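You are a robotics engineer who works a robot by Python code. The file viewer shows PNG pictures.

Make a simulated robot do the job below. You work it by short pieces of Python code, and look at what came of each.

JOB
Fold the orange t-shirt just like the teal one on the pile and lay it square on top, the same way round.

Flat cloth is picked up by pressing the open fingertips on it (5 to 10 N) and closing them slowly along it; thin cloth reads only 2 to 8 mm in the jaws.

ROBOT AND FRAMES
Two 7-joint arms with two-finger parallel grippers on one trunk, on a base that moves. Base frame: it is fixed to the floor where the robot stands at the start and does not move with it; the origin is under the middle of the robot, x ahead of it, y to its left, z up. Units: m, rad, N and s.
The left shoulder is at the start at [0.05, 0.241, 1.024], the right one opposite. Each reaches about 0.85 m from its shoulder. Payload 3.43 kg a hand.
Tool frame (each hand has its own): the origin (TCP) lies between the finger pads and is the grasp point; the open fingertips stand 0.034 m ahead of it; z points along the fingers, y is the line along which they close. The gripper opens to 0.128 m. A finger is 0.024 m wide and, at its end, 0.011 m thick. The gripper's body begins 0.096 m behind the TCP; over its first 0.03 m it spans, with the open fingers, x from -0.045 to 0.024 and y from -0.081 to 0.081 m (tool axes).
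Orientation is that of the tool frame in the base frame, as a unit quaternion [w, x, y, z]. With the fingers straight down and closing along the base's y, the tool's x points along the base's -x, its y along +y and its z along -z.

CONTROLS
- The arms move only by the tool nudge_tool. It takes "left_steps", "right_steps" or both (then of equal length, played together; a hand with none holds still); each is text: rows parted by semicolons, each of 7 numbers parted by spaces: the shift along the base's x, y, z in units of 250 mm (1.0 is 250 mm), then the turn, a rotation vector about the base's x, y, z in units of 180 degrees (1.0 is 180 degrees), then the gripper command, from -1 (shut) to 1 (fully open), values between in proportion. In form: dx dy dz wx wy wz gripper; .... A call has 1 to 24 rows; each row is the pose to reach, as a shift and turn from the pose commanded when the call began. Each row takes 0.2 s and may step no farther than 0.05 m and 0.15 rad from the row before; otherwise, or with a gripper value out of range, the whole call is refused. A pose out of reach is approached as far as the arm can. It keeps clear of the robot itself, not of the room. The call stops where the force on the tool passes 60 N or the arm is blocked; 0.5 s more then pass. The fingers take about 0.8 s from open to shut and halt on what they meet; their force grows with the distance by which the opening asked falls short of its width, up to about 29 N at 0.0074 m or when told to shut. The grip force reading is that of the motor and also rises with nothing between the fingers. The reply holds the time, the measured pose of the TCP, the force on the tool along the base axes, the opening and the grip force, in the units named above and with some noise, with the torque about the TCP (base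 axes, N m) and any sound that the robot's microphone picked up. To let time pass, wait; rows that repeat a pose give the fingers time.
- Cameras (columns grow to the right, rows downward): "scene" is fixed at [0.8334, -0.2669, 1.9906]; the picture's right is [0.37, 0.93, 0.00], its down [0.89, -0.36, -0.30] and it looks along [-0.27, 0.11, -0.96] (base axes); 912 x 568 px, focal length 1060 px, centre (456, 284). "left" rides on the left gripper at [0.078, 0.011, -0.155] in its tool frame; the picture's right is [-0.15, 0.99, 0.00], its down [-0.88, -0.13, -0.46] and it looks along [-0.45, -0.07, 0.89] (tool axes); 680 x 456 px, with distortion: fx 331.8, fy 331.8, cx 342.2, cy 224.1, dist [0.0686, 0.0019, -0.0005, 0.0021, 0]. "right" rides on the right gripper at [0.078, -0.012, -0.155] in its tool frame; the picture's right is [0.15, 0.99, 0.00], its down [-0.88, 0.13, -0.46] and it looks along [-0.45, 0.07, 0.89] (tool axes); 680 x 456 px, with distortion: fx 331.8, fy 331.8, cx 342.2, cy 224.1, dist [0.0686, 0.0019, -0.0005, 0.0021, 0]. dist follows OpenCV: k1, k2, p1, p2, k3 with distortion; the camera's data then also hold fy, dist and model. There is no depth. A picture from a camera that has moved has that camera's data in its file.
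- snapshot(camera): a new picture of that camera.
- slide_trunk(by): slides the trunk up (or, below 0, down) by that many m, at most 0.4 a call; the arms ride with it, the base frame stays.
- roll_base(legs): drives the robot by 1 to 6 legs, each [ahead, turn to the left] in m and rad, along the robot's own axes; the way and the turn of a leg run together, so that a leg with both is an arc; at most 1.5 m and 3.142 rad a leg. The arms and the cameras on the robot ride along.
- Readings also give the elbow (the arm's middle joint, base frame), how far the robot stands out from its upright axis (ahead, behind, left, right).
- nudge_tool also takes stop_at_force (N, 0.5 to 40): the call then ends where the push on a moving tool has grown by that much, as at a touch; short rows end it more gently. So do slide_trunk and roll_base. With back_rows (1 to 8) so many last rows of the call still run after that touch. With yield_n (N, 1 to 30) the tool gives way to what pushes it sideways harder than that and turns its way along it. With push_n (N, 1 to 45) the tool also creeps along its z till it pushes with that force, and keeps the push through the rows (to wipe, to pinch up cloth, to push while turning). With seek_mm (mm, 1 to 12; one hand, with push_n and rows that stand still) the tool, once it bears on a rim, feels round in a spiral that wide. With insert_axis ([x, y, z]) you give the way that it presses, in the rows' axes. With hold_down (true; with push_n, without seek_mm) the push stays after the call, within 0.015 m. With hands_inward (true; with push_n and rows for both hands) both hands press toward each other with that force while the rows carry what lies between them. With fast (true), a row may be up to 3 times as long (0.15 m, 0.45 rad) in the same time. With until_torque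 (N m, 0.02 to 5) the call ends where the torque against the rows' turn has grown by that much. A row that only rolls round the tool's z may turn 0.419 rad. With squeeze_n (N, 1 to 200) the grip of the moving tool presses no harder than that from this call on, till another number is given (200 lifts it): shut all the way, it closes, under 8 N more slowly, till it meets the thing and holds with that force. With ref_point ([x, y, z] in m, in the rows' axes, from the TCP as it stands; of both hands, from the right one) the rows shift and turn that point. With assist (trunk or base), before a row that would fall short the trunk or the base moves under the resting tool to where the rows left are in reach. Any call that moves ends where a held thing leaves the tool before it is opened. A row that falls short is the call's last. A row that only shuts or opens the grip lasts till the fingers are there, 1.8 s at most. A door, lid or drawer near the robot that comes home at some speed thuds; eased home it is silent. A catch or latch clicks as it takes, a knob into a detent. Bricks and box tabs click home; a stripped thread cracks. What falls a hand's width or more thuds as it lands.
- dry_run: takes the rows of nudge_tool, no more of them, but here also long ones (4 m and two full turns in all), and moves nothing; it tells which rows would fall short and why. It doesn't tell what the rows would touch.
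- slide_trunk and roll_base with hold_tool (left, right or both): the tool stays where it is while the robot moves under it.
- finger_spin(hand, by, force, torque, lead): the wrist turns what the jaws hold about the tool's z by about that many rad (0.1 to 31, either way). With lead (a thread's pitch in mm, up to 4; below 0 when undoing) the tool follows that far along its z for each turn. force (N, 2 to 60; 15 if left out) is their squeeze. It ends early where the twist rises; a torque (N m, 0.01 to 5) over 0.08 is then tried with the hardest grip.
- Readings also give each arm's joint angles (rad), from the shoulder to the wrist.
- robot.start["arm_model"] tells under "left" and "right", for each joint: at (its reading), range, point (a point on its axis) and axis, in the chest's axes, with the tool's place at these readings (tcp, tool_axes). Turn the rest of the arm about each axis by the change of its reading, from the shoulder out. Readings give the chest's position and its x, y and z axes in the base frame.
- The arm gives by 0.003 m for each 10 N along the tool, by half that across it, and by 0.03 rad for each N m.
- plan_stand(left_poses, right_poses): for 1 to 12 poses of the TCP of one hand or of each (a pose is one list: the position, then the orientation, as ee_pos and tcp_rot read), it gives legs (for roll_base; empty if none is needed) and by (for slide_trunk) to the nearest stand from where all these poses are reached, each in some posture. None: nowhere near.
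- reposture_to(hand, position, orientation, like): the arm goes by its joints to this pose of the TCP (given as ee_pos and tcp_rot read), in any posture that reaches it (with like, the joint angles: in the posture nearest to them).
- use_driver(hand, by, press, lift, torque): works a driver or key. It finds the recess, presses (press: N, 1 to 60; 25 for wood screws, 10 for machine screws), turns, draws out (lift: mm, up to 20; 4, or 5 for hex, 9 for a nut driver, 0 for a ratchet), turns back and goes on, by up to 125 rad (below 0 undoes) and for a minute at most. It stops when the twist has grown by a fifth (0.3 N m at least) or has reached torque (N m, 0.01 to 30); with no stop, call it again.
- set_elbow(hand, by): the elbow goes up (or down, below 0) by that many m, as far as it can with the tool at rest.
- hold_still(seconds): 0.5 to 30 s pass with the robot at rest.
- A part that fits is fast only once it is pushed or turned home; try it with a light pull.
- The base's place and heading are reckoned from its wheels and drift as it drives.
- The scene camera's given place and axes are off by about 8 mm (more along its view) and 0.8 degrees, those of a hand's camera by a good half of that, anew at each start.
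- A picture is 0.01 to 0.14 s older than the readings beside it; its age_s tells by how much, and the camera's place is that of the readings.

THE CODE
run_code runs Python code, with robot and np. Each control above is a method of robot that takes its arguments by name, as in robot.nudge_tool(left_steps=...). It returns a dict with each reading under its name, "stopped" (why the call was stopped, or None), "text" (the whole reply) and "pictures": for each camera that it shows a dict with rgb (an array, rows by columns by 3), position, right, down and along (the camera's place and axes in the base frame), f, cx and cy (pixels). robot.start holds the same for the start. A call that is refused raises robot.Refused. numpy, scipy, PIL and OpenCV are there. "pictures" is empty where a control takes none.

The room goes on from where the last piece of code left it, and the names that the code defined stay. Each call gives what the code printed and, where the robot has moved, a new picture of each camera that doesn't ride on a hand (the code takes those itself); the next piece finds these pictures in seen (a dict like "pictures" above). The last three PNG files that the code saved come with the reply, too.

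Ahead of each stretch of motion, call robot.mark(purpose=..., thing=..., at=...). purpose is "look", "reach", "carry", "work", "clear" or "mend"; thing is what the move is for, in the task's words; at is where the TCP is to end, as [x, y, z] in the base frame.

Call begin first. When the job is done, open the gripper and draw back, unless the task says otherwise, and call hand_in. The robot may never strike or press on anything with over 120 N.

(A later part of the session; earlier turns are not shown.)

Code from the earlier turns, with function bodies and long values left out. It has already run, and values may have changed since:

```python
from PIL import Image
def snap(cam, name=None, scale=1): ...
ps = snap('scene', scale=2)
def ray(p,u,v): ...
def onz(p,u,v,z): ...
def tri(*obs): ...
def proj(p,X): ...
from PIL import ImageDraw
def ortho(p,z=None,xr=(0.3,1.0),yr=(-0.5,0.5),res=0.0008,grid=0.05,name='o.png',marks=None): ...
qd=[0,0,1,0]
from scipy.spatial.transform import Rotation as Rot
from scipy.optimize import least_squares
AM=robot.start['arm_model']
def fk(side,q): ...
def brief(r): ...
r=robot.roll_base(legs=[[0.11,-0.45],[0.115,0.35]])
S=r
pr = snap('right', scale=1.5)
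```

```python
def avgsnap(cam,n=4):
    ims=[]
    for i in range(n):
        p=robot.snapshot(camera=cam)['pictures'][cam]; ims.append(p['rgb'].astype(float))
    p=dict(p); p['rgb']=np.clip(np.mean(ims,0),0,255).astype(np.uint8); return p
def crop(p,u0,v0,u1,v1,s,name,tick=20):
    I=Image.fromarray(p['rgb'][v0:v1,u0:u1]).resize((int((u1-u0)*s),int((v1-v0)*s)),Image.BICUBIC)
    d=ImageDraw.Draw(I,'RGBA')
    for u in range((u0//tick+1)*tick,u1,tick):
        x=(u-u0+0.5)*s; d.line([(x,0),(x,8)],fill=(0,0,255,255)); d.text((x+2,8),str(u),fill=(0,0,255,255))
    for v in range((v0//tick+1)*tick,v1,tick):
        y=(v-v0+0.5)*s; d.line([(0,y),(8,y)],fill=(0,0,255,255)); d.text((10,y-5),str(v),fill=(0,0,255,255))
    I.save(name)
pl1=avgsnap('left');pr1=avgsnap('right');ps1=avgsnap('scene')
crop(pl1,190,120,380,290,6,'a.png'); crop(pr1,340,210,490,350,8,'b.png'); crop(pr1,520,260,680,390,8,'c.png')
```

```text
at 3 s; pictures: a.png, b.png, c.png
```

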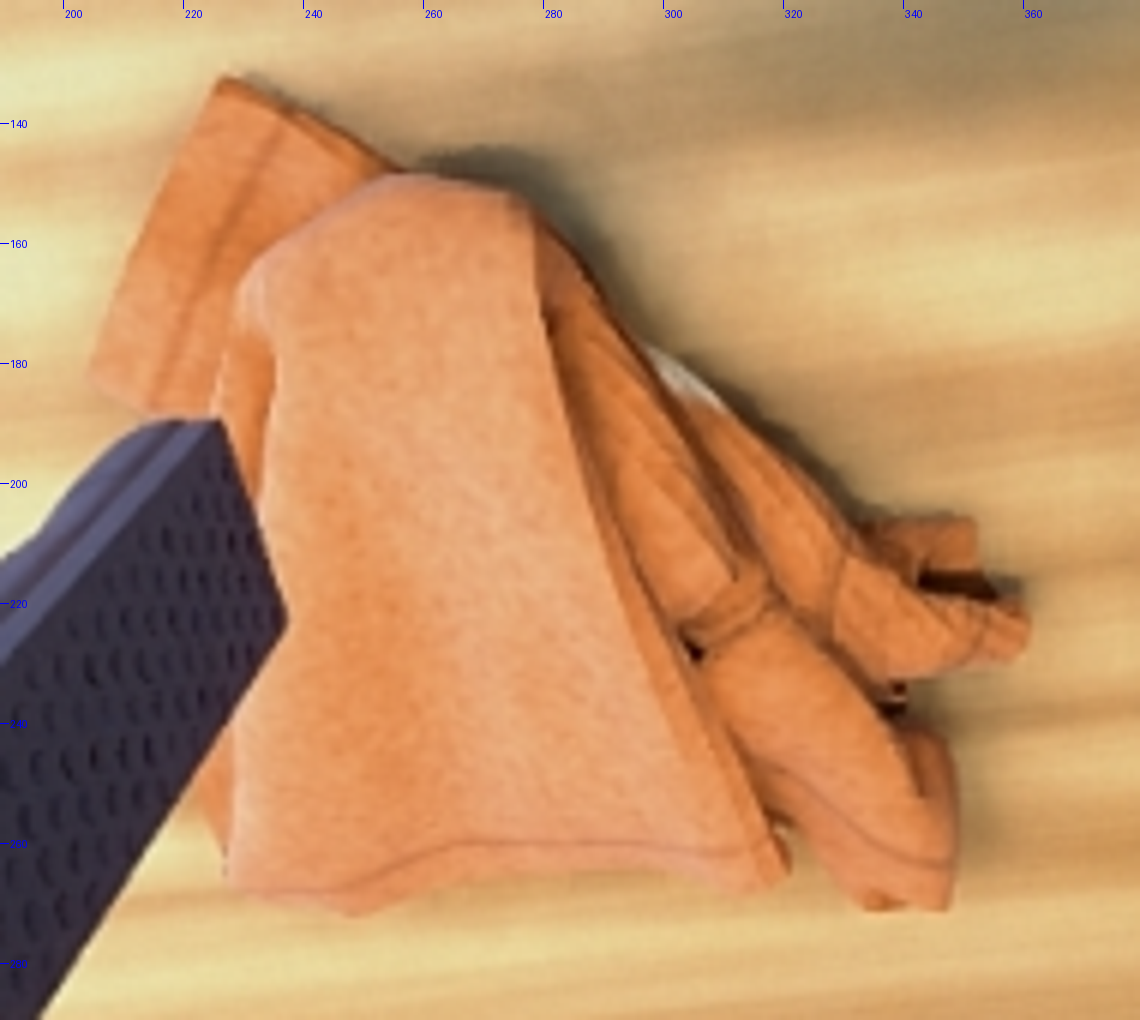

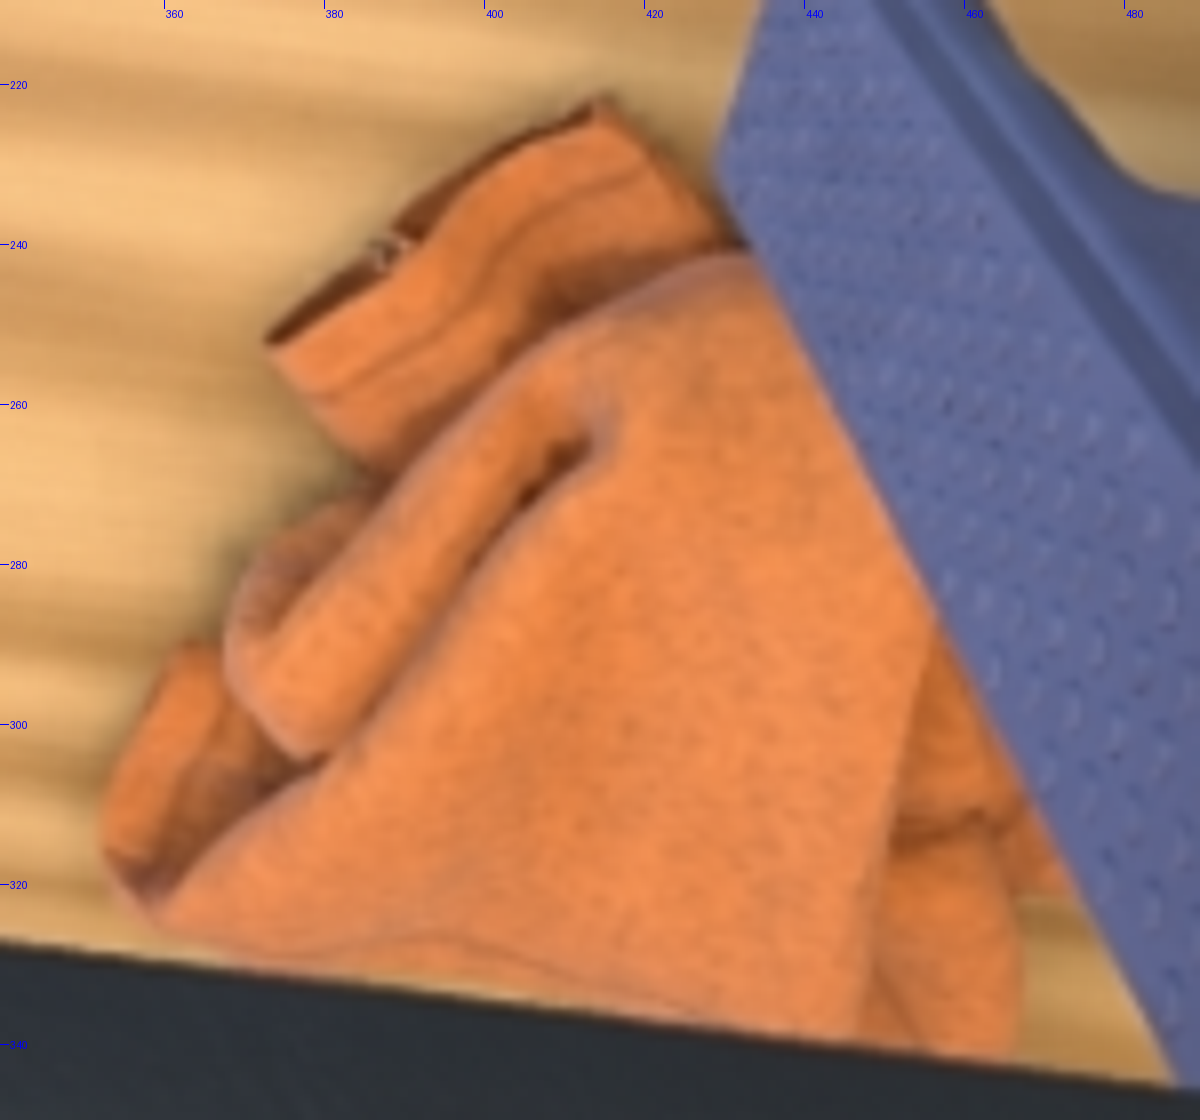

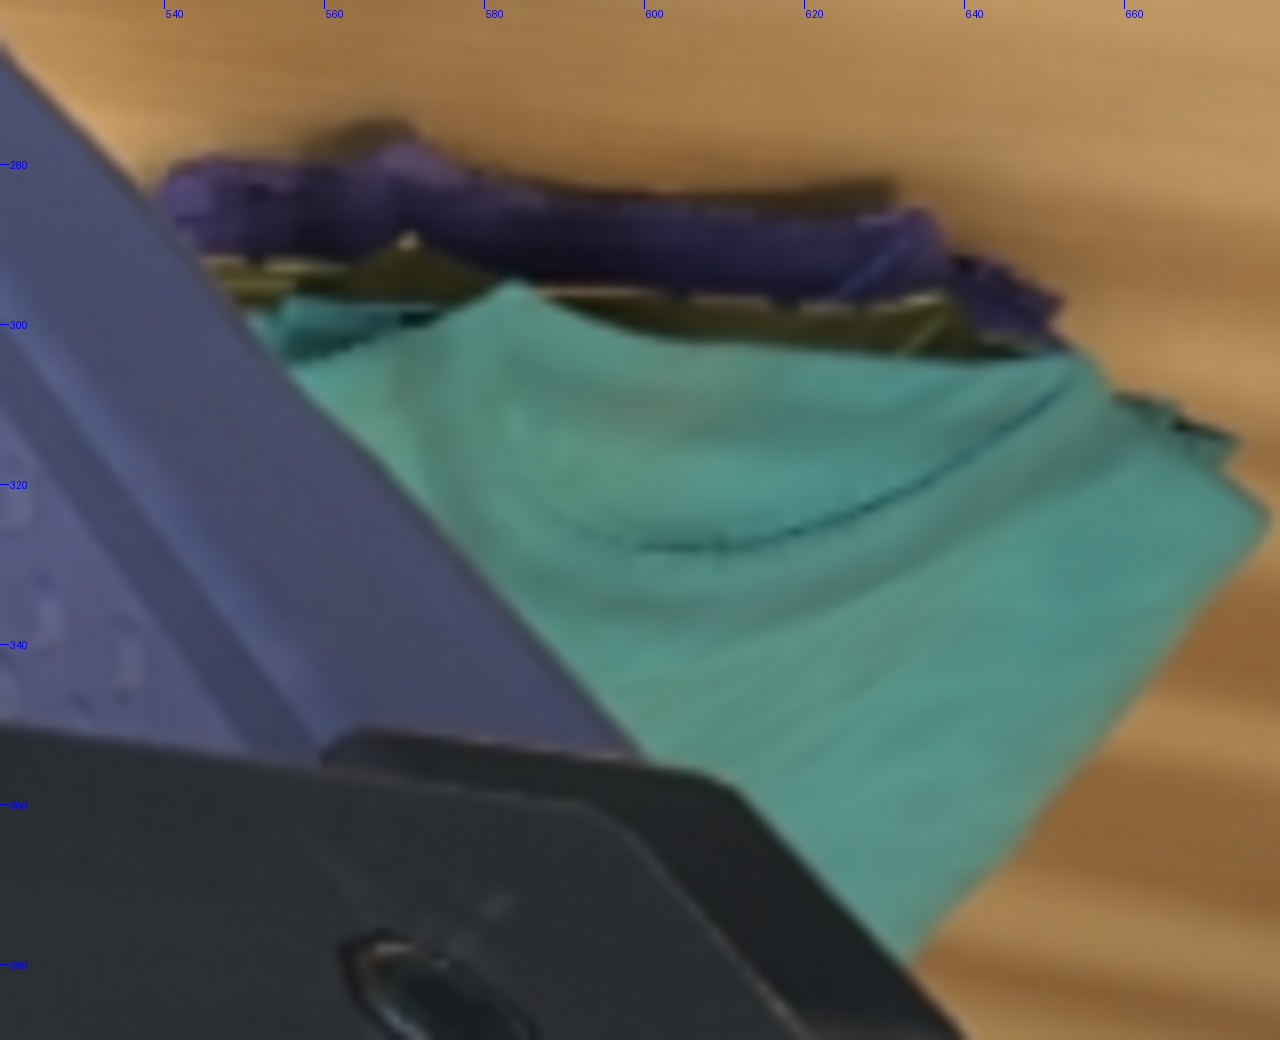

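```python
def sc(x,y): return (420+x/5-0.5,340+y/5-0.5)
def sb(x,y): return (640+x/5-0.5,340+y/5-0.5)
def L(x,y): return (190+x/6-0.5,120+y/6-0.5)
def Rb(x,y): return (340+x/8-0.5,210+y/8-0.5)
def Rc(x,y): return (520+x/8-0.5,260+y/8-0.5)
np.set_printoptions(precision=4,suppress=True)
print('sleeve tip',tri((ps1,*sc(218,292)),(pl1,*L(222,78)),(pr1,*Rb(603,103))))
print('sleeve tip LR',tri((pl1,*L(222,78)),(pr1,*Rb(603,103))))
print('sleeve tip2',tri((ps1,*sc(80,602)),(pl1,*L(85,378)),(pr1,*Rb(265,345))))
print('sleeve tip2 LR',tri((pl1,*L(85,378)),(pr1,*Rb(265,345))))
print('hem corner A',tri((ps1,*sc(847,995)),(pl1,*L(788,875))))
print('hem corner B',tri((ps1,*sc(162,920)),(pr1,*Rb(178,648))))
print('dimple',tri((ps1,*sc(305,455)),(pl1,*L(272,335)),(pr1,*Rb(600,450))))
print('collar',tri((ps1,*sc(1045,725)),(pl1,*L(1030,628))))
print('sleeve2',tri((ps1,*sc(1022,1070)),(pl1,*L(950,908))))
print('teal collar R',tri((ps1,*sb(228,200)),(pr1,*Rc(513,280))))
print('teal collar L',tri((ps1,*sb(610,72)),(pr1,*Rc(1078,352)),(pl1,778/1.5,214/1.5)))
print('teal corner L',tri((ps1,*sb(830,125)),(pr1,*Rc(1270,515)),(pl1,837/1.5,240/1.5)))
print('teal corner farR',tri((ps1,*sb(415,1085)),(pl1,627/1.5,442/1.5)))
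crop(pl1,385,120,575,305,6,'a.png')
```

```text
sleeve tip (array([ 0.6245, -0.1779,  0.7983]), [0.007290380724289571, 0.0031130578193490164, 0.009130680486545957])
sleeve tip LR (array([ 0.63  , -0.1816,  0.7867]), [0.004027946781289958, 0.004027946781290082])
sleeve tip2 (array([ 0.6764, -0.2328,  0.7977]), [0.006308342478264654, 0.0028151402279095643, 0.008462351760660564])
sleeve tip2 LR (array([ 0.6823, -0.2379,  0.7868]), [0.0036891344073746875, 0.0036891344073746307])
hem corner A (array([ 0.8155, -0.1095,  0.8364]), [0.0016633017269847609, 0.0016633017269848337])
hem corner B (array([ 0.7458, -0.2446,  0.8006]), [0.008405969934440474, 0.008405969934440512])
dimple (array([ 0.6708, -0.1773,  0.8326]), [0.007641011753540623, 0.004402228538733644, 0.011483535841029393])
collar (array([ 0.7788, -0.0437,  0.8176]), [0.0019937085248548643, 0.0019937085248548244])
sleeve2 (array([ 0.8437, -0.0792,  0.8214]), [0.001668625406095895, 0.0016686254060958008])
teal collar R (array([0.7057, 0.0507, 0.8398]), [0.010651878976102754, 0.010651878976102633])
teal collar L (array([0.713 , 0.1414, 0.842 ]), [0.011428213553924567, 0.012076997260630325, 0.0008151466729932591])
teal corner L (array([0.7422, 0.1792, 0.8461]), [0.0115416655973735, 0.011763687494461385, 0.000239070838989801])
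teal corner farR (array([0.8846, 0.0085, 0.8519]), [0.0030031523594917617, 0.003003152359491843])
at 3 s; pictures: a.png
```

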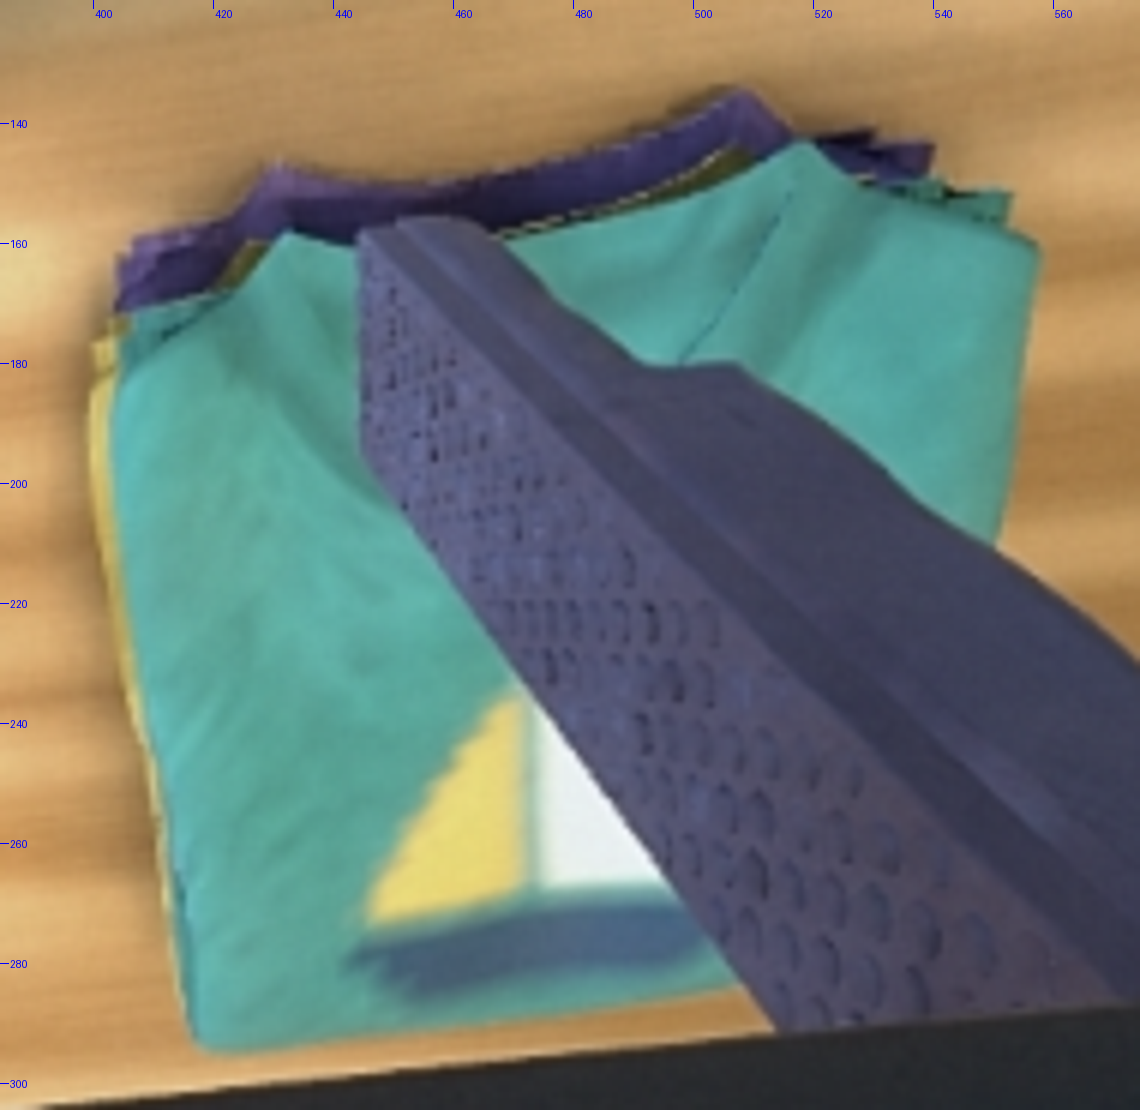

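```python
def quat2R(q): return Rot.from_quat([q[1],q[2],q[3],q[0]]).as_matrix()
def R2quat(R):
    x,y,z,w=Rot.from_matrix(R).as_quat(); return [w,x,y,z]
def tipcorners(st,side,w=None):
    p=np.array(st[side+'_ee_pos']);R=quat2R(st[side+'_tcp_rot']);w=st[side+'_width'] if w is None else w
    return np.array([p+R@np.array([sx*0.012,sy*w/2,0.034]) for sy in(-1,1) for sx in (1,-1)])
def cropm(p,u0,v0,u1,v1,s,pts):
    I=Image.fromarray(p['rgb'][v0:v1,u0:u1]).resize((int((u1-u0)*s),int((v1-v0)*s)),Image.BICUBIC)
    d=ImageDraw.Draw(I,'RGBA')
    for u,v in pts:
        x=(u-u0+.5)*s;y=(v-v0+.5)*s; d.ellipse([x-3,y-3,x+3,y+3],outline=(255,0,0,255))
    for u in range((u0//10+1)*10,u1,10):
        x=(u-u0+0.5)*s; d.line([(x,0),(x,8)],fill=(0,255,0,255)); d.text((x+2,8),str(u),fill=(0,255,0,255))
    for v in range((v0//10+1)*10,v1,10):
        y=(v-v0+0.5)*s; d.line([(0,y),(8,y)],fill=(0,255,0,255)); d.text((10,y-5),str(v),fill=(0,255,0,255))
    return I
def sheet(ims,cols,name):
    w=max(i.width for i in ims);h=max(i.height for i in ims);rows=(len(ims)+cols-1)//cols
    O=Image.new('RGB',(w*cols,h*rows))
    for k,i in enumerate(ims): O.paste(i,((k%cols)*w,(k//cols)*h))
    O.save(name)
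S1=S
a=proj(pl1,tipcorners(S,'left'));b=proj(pr1,tipcorners(S,'right'));print(a,b)
sheet([cropm(pl1,195,175,255,235,9,a),cropm(pl1,425,145,485,205,9,a),cropm(pr1,190,155,250,215,9,b),cropm(pr1,415,185,475,245,9,b)],2,'a.png')
a=proj(ps1,tipcorners(S,'left'));b=proj(ps1,tipcorners(S,'right'));print(a,b)
sheet([cropm(ps1,515,310,575,370,9,a),cropm(ps1,660,275,720,335,9,a),cropm(ps1,200,270,260,330,9,b),cropm(ps1,345,230,405,290,9,b)],2,'b.png')
```

```text
[[236.3141 191.7495]
 [247.287  226.3237]
 [449.1876 161.6131]
 [449.0088 199.4076]] [[237.6722 165.0724]
 [237.6971 202.4783]
 [449.8976 194.6918]
 [438.7923 229.1157]]
[[541.8536 338.383 ]
 [549.1626 362.3051]
 [670.2578 304.2677]
 [678.3682 327.7144]] [[237.3248 292.2832]
 [242.4726 315.5991]
 [367.1924 258.954 ]
 [373.1645 281.8172]]
at 3 s; pictures: a.png, b.png
```

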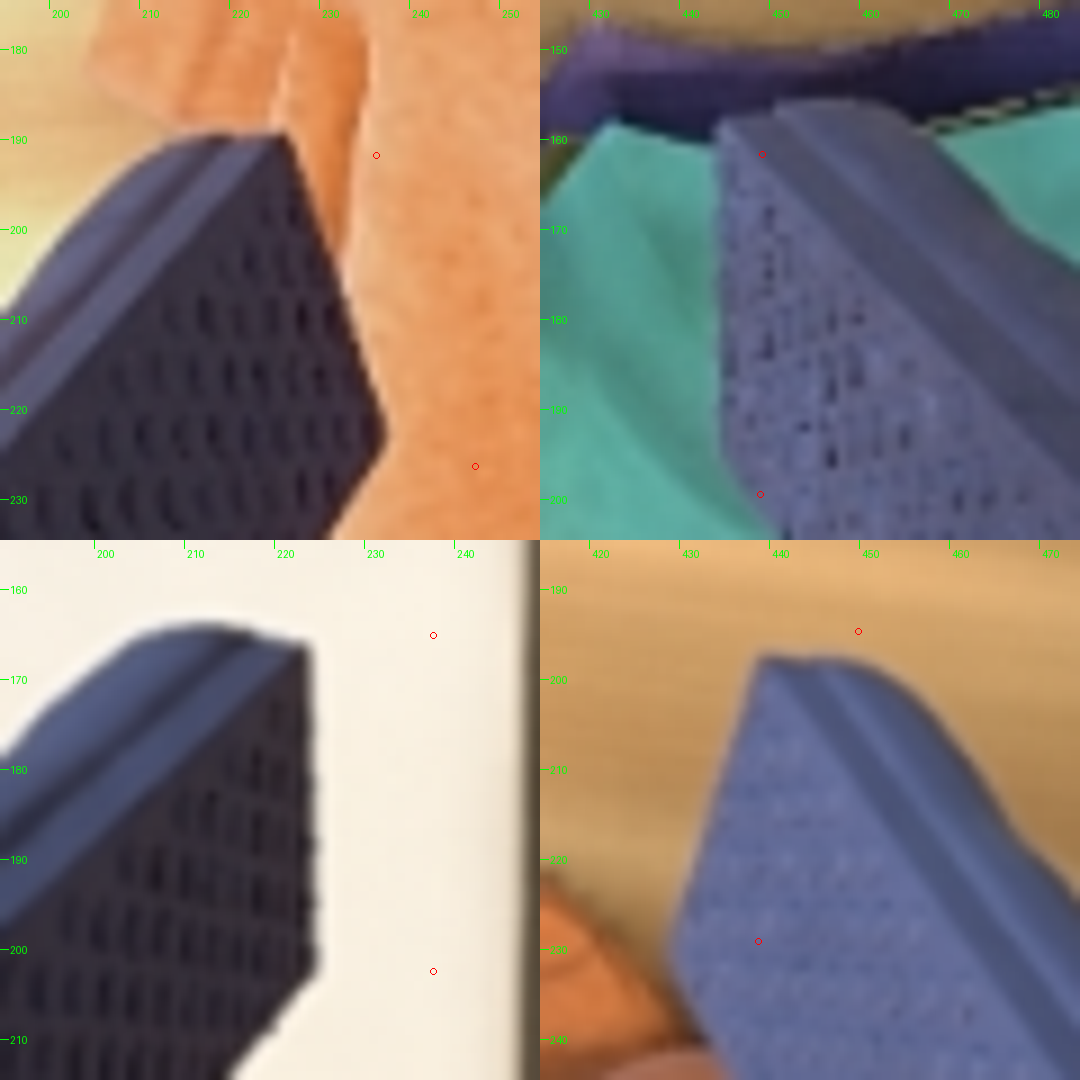

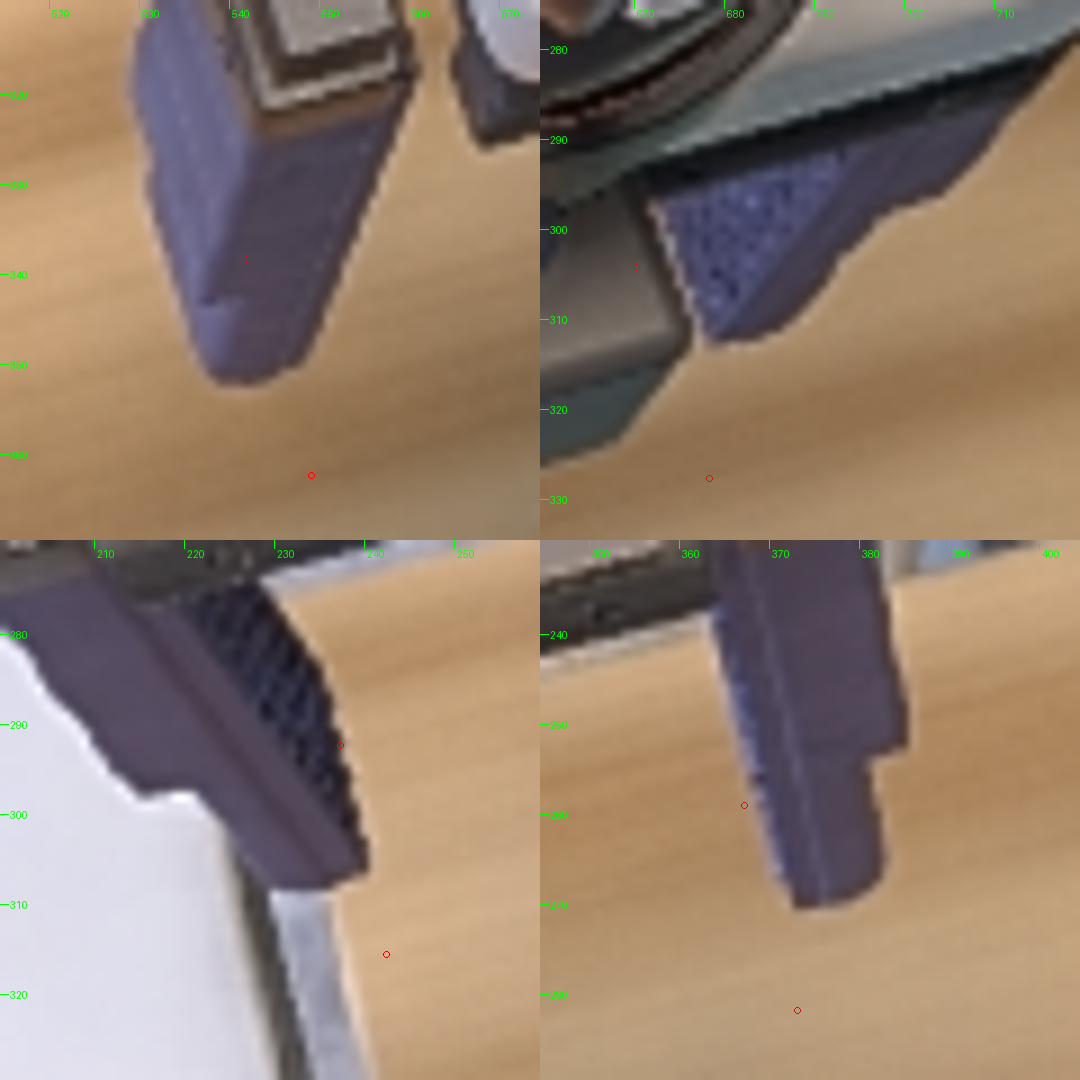

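```python
def camR(p): return np.array([p['right'],p['down'],p['along']],float).T
def corr(p,c):
    R=camR(p); R2=R@Rot.from_rotvec(c[:3]).as_matrix(); q=dict(p)
    q['position']=np.array(p['position'])+R@c[3:6]; q['right'],q['down'],q['along']=R2.T; return q
def f15(x,y): return (x/1.5-0.17,y/1.5-0.17)
RAW={'s':ps1,'l':pl1,'r':pr1}
CAMOF={'s':'scene','l':'left','r':'right'}
known=[] # (view, state, side, sx, sy, uv)
for uv,(sy,sx) in zip([(226.3,189.2),(237.6,223.0),(444.0,158.0),(444.2,195.5)],[(-1,1),(-1,-1),(1,1),(1,-1)]): known.append(('l',S1,'left',sx,sy,uv))
for uv,(sy,sx) in zip([(224.0,166.3),(224.8,202.5),(438.8,197.3),(428.3,231.0)],[(-1,1),(-1,-1),(1,1),(1,-1)]): known.append(('r',S1,'right',sx,sy,uv))
known+= [('s',S1,'left',-1,-1,(548.3,349.7)),('s',S1,'left',-1,1,(678.2,313.2)),('s',S1,'right',-1,-1,(240.6,306.4)),('s',S1,'right',-1,1,(372.7,270.6))]
common={
'slv1':[('s',sc(218,292)),('l',L(222,78)),('r',Rb(603,103))],
'slv2':[('s',sc(80,602)),('l',L(85,378)),('r',Rb(265,345))],
'hemA':[('s',sc(847,995)),('l',L(788,875))],
'hemB':[('s',sc(162,920)),('r',Rb(178,648))],
'col':[('s',sc(1045,725)),('l',L(1030,628))],
'slvb':[('s',sc(1022,1070)),('l',L(950,908))],
'tcR':[('s',sb(228,200)),('r',Rc(513,280)),('l',(432.5,157.8))],
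'tcL':[('s',sb(610,72)),('r',Rc(1078,352)),('l',(518.2,142.5))],
'tsL':[('s',sb(830,125)),('r',Rc(1270,515)),('l',(557.7,160.3))],
'tfR':[('s',sb(415,1085)),('l',(417.5,294))],
'red1':[('s',(89.5,376.5)),('r',f15(139,72))],
'red2':[('s',(20.3,443.7)),('r',f15(27,128))],
'red3':[('s',(221.3,521)),('r',f15(313,420)),('l',f15(47,294))],
'red4':[('s',(39,470)),('r',f15(66,179))],
'tab':[('s',(229,276.5)),('r',f15(388,14))],
}
def bundle():
    names=list(common); X0=[tri(*[(RAW[v],*uv) for v,uv in common[n]])[0] for n in names]
    def unpack(x): return {'scene':x[0:6],'left':x[6:12],'right':x[12:18]}, x[18:21], x[21:].reshape(-1,3)
    def res(x):
        C,g,X=unpack(x); V={k:corr(RAW[k],C[CAMOF[k]]) for k in RAW}; o=[]
        for v,st,side,sx,sy,uv in known:
            P=np.array(st[side+'_ee_pos'])+quat2R(st[side+'_tcp_rot'])@np.array([sx*(0.012+g[2]),sy*(st[side+'_width']/2+g[0]),0.034+g[1]])
            o+=list((proj(V[v],P)-uv)/(0.7 if v!='s' else 1.0))
        for n,P in zip(names,X):
            for v,uv in common[n]: o+=list((proj(V[v],P)-uv)/0.8)
        o+=list(C['scene'][:3]/0.012)+list(C['scene'][3:]/0.010)
        for s in('left','right'): o+=list(C[s][:3]/0.008)+list(C[s][3:]/0.004)
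        o+=list(g/0.001)
        return np.array(o)
    s=least_squares(res,np.r_[np.zeros(21),np.ravel(X0)],loss='soft_l1')
    C,g,X=unpack(s.x); print('cost',s.cost,'max',np.abs(s.fun).max(),g)
    for k in C: print(k,C[k])
    return C,dict(zip(names,X))
CAL,PTS=bundle()
for k,v in PTS.items(): print(k,v)
```

```text
cost 81.6156420621651 max 72.92215953551434 [ 0.0008 -0.0001 -0.0003]
scene [-0.0077  0.0071  0.0099 -0.0062  0.0033  0.0009]
left [-0.0034 -0.0022 -0.0016  0.005   0.0012  0.0022]
right [ 0.0042  0.005  -0.0037  0.0062 -0.     -0.0006]
slv1 [ 0.6304 -0.1753  0.7885]
slv2 [ 0.6832 -0.2313  0.7879]
hemA [ 0.8285 -0.1119  0.8207]
hemB [ 0.7552 -0.2413  0.7853]
col [ 0.792  -0.0438  0.7976]
slvb [ 0.8575 -0.081   0.8053]
tcR [0.7129 0.0574 0.83  ]
tcL [0.7199 0.1482 0.8328]
tsL [0.7496 0.1862 0.8376]
tfR [0.8995 0.0088 0.8356]
red1 [ 0.4343 -0.5692  0.7643]
red2 [ 0.4795 -0.6658  0.763 ]
red3 [ 0.6517 -0.4785  0.7634]
red4 [ 0.5168 -0.6546  0.7606]
tab [ 0.3872 -0.376   0.7811]
at 3 s; pictures: none, as the robot has not moved
```

```python
for n in common:
    print(n,[(v,(proj(corr(RAW[v],CAL[CAMOF[v]]),PTS[n])-uv).round(1)) for v,uv in common[n]])
```

```text
slv1 [('s', array([0.1, 0.1])), ('l', array([-0.1, -0.2])), ('r', array([-0. ,  0.2]))]
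slv2 [('s', array([-0.1, -0.2])), ('l', array([ 0.3, -0.1])), ('r', array([-0.3,  0.3]))]
hemA [('s', array([0.1, 0. ])), ('l', array([-0.2, -0. ]))]
hemB [('s', array([-0.4,  0.2])), ('r', array([ 0.7, -0. ]))]
col [('s', array([-0., -0.])), ('l', array([0., 0.]))]
slvb [('s', array([0.4, 0. ])), ('l', array([-0.6, -0.1]))]
tcR [('s', array([-0. ,  0.1])), ('r', array([0., 0.])), ('l', array([ 0., -0.]))]
tcL [('s', array([-0.1,  0.3])), ('r', array([ 0.3, -0.3])), ('l', array([-0. ,  0.1]))]
tsL [('s', array([-0.1,  0.1])), ('r', array([-0.1,  0.1])), ('l', array([ 0.2, -0.1]))]
tfR [('s', array([ 0.2, -0.1])), ('l', array([-0.3, -0. ]))]
red1 [('s', array([-0.5, -0.3])), ('r', array([0.3, 0.2]))]
red2 [('s', array([-0.1, -0.1])), ('r', array([0.1, 0.1]))]
red3 [('s', array([ 1.4, -0.1])), ('r', array([ -1.7, -58.3])), ('l', array([0. , 1.3]))]
red4 [('s', array([0.3, 0.2])), ('r', array([-0.2, -0.2]))]
tab [('s', array([0., 0.])), ('r', array([-0., -0.]))]
at 3 s; pictures: none, as the robot has not moved
```

```python
common['red3']=[common['red3'][0],common['red3'][2]]
CAL,PTS=bundle()
for k,v in PTS.items(): print(k,v)
def cal(p,cam): return corr(p,CAL[cam])
def look(cam,n=3): return cal(avgsnap(cam,n),cam)
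ZT=0.781
ortho(cal(ps,'scene'),z=0.80,xr=(0.35,1.0),yr=(-0.5,0.5),res=0.0008)
ortho(cal(ps1,'scene'),z=0.836,xr=(0.68,0.94),yr=(-0.04,0.24),res=0.0003,grid=0.02,name='o2.png')
ortho(cal(pl1,'left'),z=0.80,xr=(0.35,1.05),yr=(-0.5,0.5),res=0.0008,name='o3.png')
```

```text
cost 5.835613406136981 max 1.5586695591040944 [ 0.0008 -0.0001 -0.0003]
scene [-0.0089  0.0077  0.0097 -0.0068  0.0019  0.0003]
left [-0.0022 -0.0008 -0.0005  0.0047  0.0014  0.0025]
right [ 0.0034  0.0049 -0.0048  0.0062 -0.0002 -0.0004]
slv1 [ 0.6306 -0.1751  0.7877]
slv2 [ 0.6834 -0.2312  0.7871]
hemA [ 0.8288 -0.1117  0.8196]
hemB [ 0.7556 -0.2414  0.7852]
col [ 0.7924 -0.0435  0.7965]
slvb [ 0.8579 -0.0808  0.8041]
tcR [0.713  0.0577 0.8295]
tcL [0.7201 0.1487 0.8323]
tsL [0.7498 0.1868 0.8371]
tfR [0.8999 0.0091 0.8347]
red1 [ 0.4347 -0.5692  0.7645]
red2 [ 0.4801 -0.6659  0.7631]
red3 [ 0.6506 -0.4812  0.758 ]
red4 [ 0.5173 -0.6547  0.7608]
tab [ 0.3876 -0.3761  0.7813]
at 3 s; pictures: o.png, o2.png, o3.png
```

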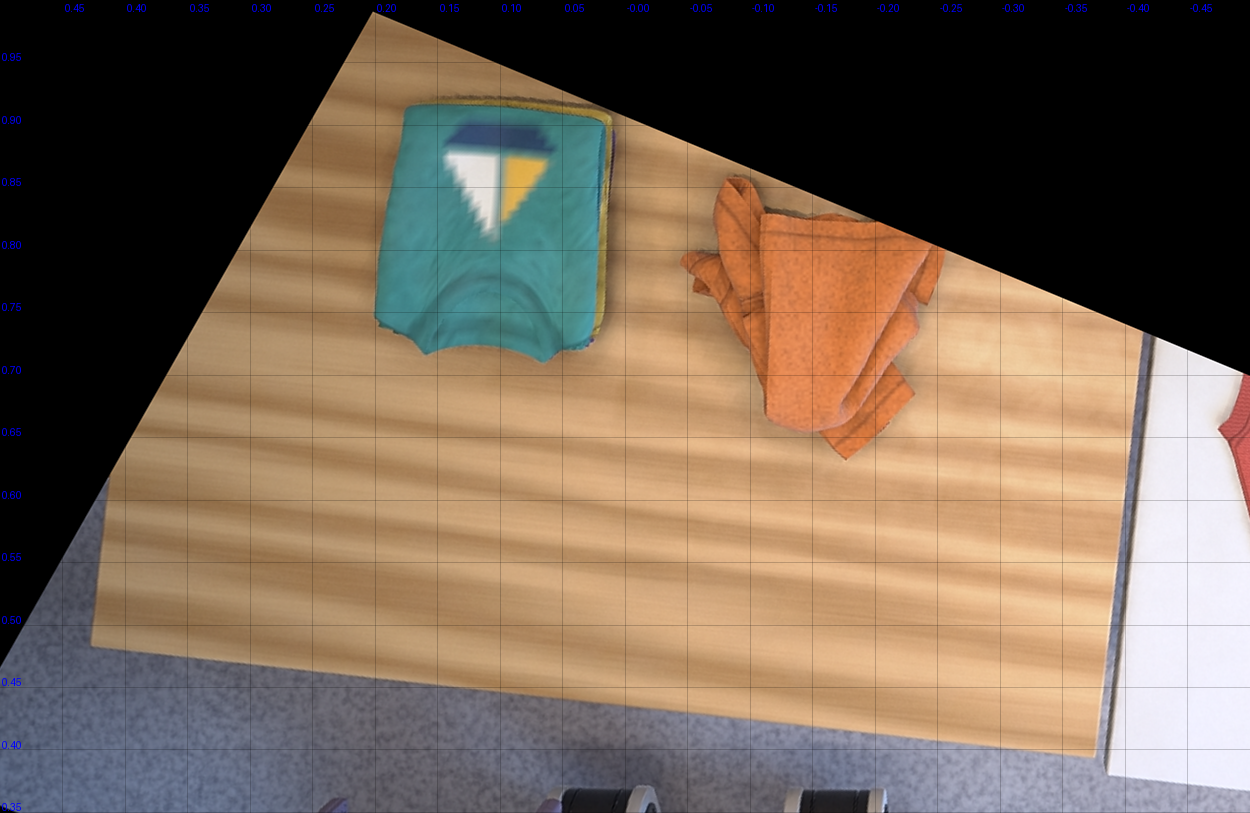

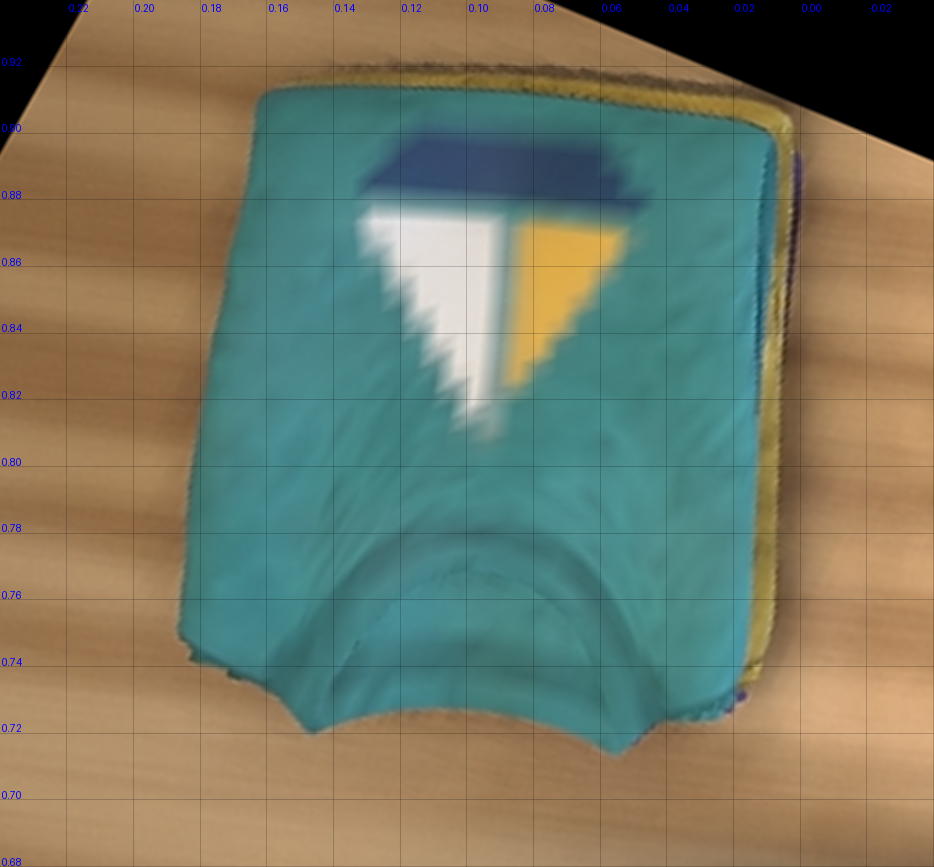

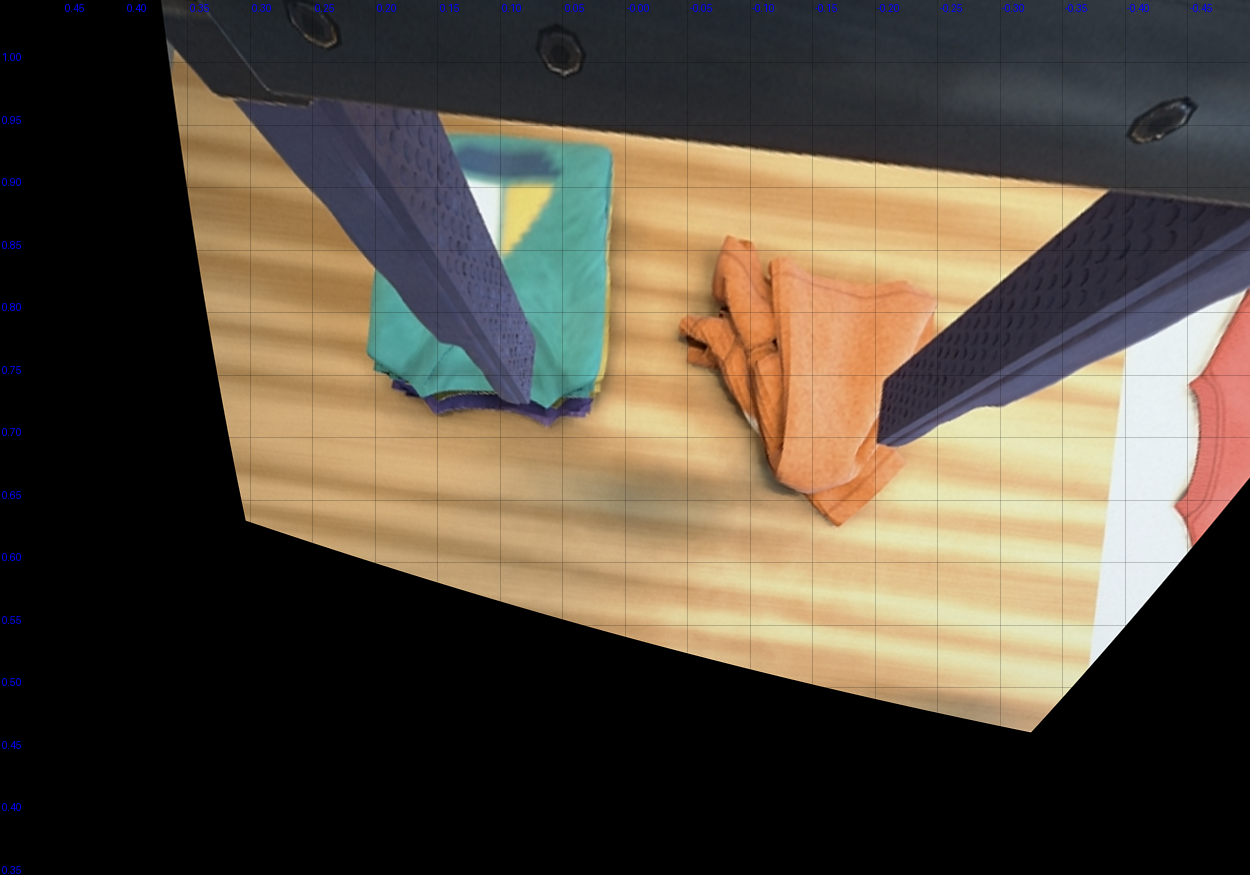

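```python
from scipy.spatial.transform import Slerp
from scipy.interpolate import PchipInterpolator
TH=-0.107
RT=Rot.from_euler('z',TH).as_matrix()
def T(u,v,z=0): return RT@np.array([u,v,z])
def toT(p): return RT.T@np.array(p)
RD=np.diag([-1.,1,-1])
def ori(yaw=0,lu=0,lv=0):
    """yaw (deg, table frame); then fingers lean so that they point toward +u by lu and toward +v by lv (deg)"""
    return RT@Rot.from_rotvec(np.radians([lv,-lu,0])).as_matrix()@Rot.from_euler('z',yaw,degrees=True).as_matrix()@RD
TIP=0.034
def W(tipT,R,w): # waypoint from the fingertip centre in the table frame
    return (T(*tipT)-R[:,2]*TIP,R,w)
CMD={}
def sync(r,side,w=None):
    CMD[side]=(np.array(r[side+'_ee_pos']),quat2R(r[side+'_tcp_rot']),CMD[side][2] if w is None else w)
sync(S,'left',0.128);sync(S,'right',0.128)
def curve(side,wps):
    pts=[CMD[side]]+list(wps)
    tips=np.array([p[0]+p[1][:,2]*TIP for p in pts]); k=np.arange(len(pts))
    return pts,tips
def plan(left=None,right=None,v=0.04,wv=0.12,n=None,ease=True,smooth=True):
    H={s:curve(s,w) for s,w in(('left',left),('right',right)) if w}
    m=len(next(iter(H.values()))[0])
    seg=np.zeros(m-1)
    for s,(pts,tips) in H.items():
        assert len(pts)==m
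        for i in range(m-1):
            d=max(np.linalg.norm(tips[i+1]-tips[i]),np.linalg.norm(pts[i+1][0]-pts[i][0]))
            a=Rot.from_matrix(pts[i+1][1]@pts[i][1].T).magnitude()
            seg[i]=max(seg[i],d/v,a/wv,abs(pts[i+1][2]-pts[i][2])/0.04,0.3)
    t=np.r_[0,np.cumsum(seg)]
    N=n or int(np.ceil(t[-1]*(1.15 if ease else 1)+ (1 if ease else 0)))
    while True:
        x=np.arange(1,N+1)/N
        if ease and N>=4:
            sp=np.minimum(1,np.minimum(np.arange(N)+1.0,N-np.arange(N))/2.2); x=np.cumsum(sp)/sp.sum()
        tt=np.clip(x*t[-1],0,t[-1]); out={}; ok=True
        for s,(pts,tips) in H.items():
            P=PchipInterpolator(t,tips)(tt) if smooth else np.array([np.interp(tt,t,tips[:,j]) for j in range(3)]).T
            Rs=Slerp(t,Rot.from_matrix([p[1] for p in pts]))(tt).as_matrix()
            ws=np.interp(tt,t,[p[2] for p in pts])
            out[s]=[(P[i]-Rs[i][:,2]*TIP,Rs[i],ws[i]) for i in range(N)]
            q=[CMD[s]]+out[s]
            for a,b in zip(q,q[1:]):
                if np.linalg.norm(a[0]-b[0])>0.049 or Rot.from_matrix(b[1]@a[1].T).magnitude()>0.147: ok=False
        if ok: return out
        N+=1
def rows(side,poses,base=None):
    p0,R0,_=base or CMD[side]; o=[]
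    for p,R,w in poses:
        d=(p-p0)/0.25; rv=Rot.from_matrix(R@R0.T).as_rotvec()/np.pi; g=np.clip(w/0.064-1,-1,1)
        o.append(' '.join(f'{x:.5f}' for x in [*d,*rv,g]))
    return '; '.join(o)
def dry(pl_):
    N=len(next(iter(pl_.values()))); idx=np.unique(np.round(np.linspace(0,N-1,min(N,24))).astype(int))
    r=robot.dry_run(**{s+'_steps':rows(s,[p[i] for i in idx]) for s,p in pl_.items()}); print(N,'rows:',r['text']); return r
def tipT(r,side): return toT(np.array(r[side+'_ee_pos'])+quat2R(r[side+'_tcp_rot'])[:,2]*TIP)
def status(r):
    print('t',r['time_s'],'stopped',r['stopped'],'chest z',r['chest position'][2])
    for s in('left','right'):
        print(' ',s,'tip',tipT(r,s),'err',(np.array(r[s+'_ee_pos'])-CMD[s][0]).round(4),'F',r[s+'_wrist_force'],'w',r[s+'_width'],'g',r[s+'_grip_force'],'q',r[s+'_joint angles'],'elb',r[s+'_elbow'])
    for l in r['text'].split('\n'):
        if not any(l.startswith(k) for k in('time_s','left_','right_','trunk','robot x','stands','chest')): print('  >>',l)
def run(pl_,quiet=False,**kw):
    global S
    N=len(next(iter(pl_.values()))); nc=int(np.ceil(N/24)); cuts=np.round(np.linspace(0,N,nc+1)).astype(int)
    for a,b in zip(cuts,cuts[1:]):
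        r=robot.nudge_tool(**{s+'_steps':rows(s,p[a:b]) for s,p in pl_.items()},**kw); S=r
        for s,p in pl_.items():
            CMD[s]=p[b-1]
            if r['stopped'] or 'push_n' in kw: sync(r,s)
        if r['stopped']: break
    if not quiet or r['stopped']: status(r)
    return r
def mark(purpose,thing,pl_):
    s=list(pl_)[0]; robot.mark(purpose=purpose,thing=thing,at=[float(x) for x in pl_[s][-1][0].round(3)])
for k in('hemA','hemB','slvb','tcR','tcL','tsL','tfR','tab'): print(k,toT(PTS[k]))
print(tipT(S,'left'),tipT(S,'right'))
P=plan(left=[W((0.835,-0.045,0.885),ori(90,0,-25),0.05)],right=[W((0.71,-0.225,0.90),ori(0,10,0),0.05)])
dry(P)
```

```text
hemA [ 0.836  -0.0226  0.8196]
hemB [ 0.777  -0.1593  0.7852]
slvb [0.8616 0.0113 0.8041]
tcR [0.7028 0.1336 0.8295]
tcL [0.7001 0.2247 0.8323]
tsL [0.7256 0.2658 0.8371]
tfR [0.8938 0.1052 0.8347]
tab [ 0.4255 -0.3326  0.7813]
[0.6535 0.0329 1.0178] [ 0.5311 -0.2344  1.019 ]
17 rows: every row is in reach
at 3 s; pictures: scene
```

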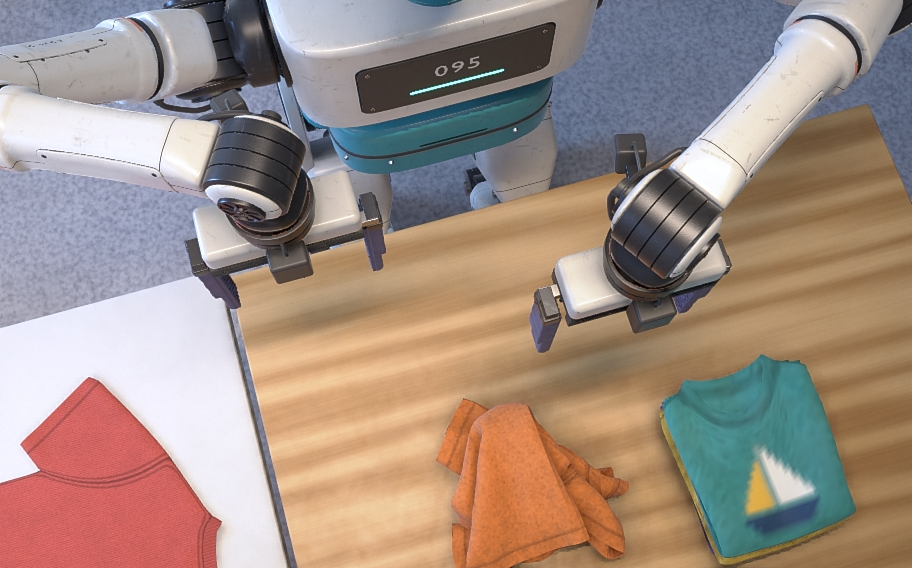

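```python
mark('reach','hem corners of the orange t-shirt',P)
r=run(P)
pl2=look('left');pr2=look('right');ps2=look('scene')
def save(p,name,s=1.6): Image.fromarray(p['rgb']).resize((int(p['rgb'].shape[1]*s),int(p['rgb'].shape[0]*s)),Image.BICUBIC).save(name)
save(pl2,'left.png',2);save(pr2,'right.png',2)
```

```text
t 7.2 stopped None chest z 1.0237
  left tip [ 0.835  -0.0448  0.8844] err [ 0.      0.0002 -0.0006] F [1.1, -1.3, -1.2] w 0.049 g 0.0 q [1.902, 0.051, -2.051, 0.642, -0.623, 1.367, -1.084] elb [0.585, 0.142, 1.116]
  right tip [ 0.7106 -0.225   0.8999] err [ 0.0008 -0.0001 -0.0001] F [2.3, -0.4, -2.0] w 0.049 g 0.0 q [-0.806, 2.515, 1.0, 1.731, -1.124, 1.328, -2.238] elb [0.411, -0.49, 1.196]
  >> left joints allow a turn about the tool's z of: [1.92, -4.189]
  >> right joints allow a turn about the tool's z of: [5.236, -0.873]
at 7 s; pictures: scene, left.png, right.png
```

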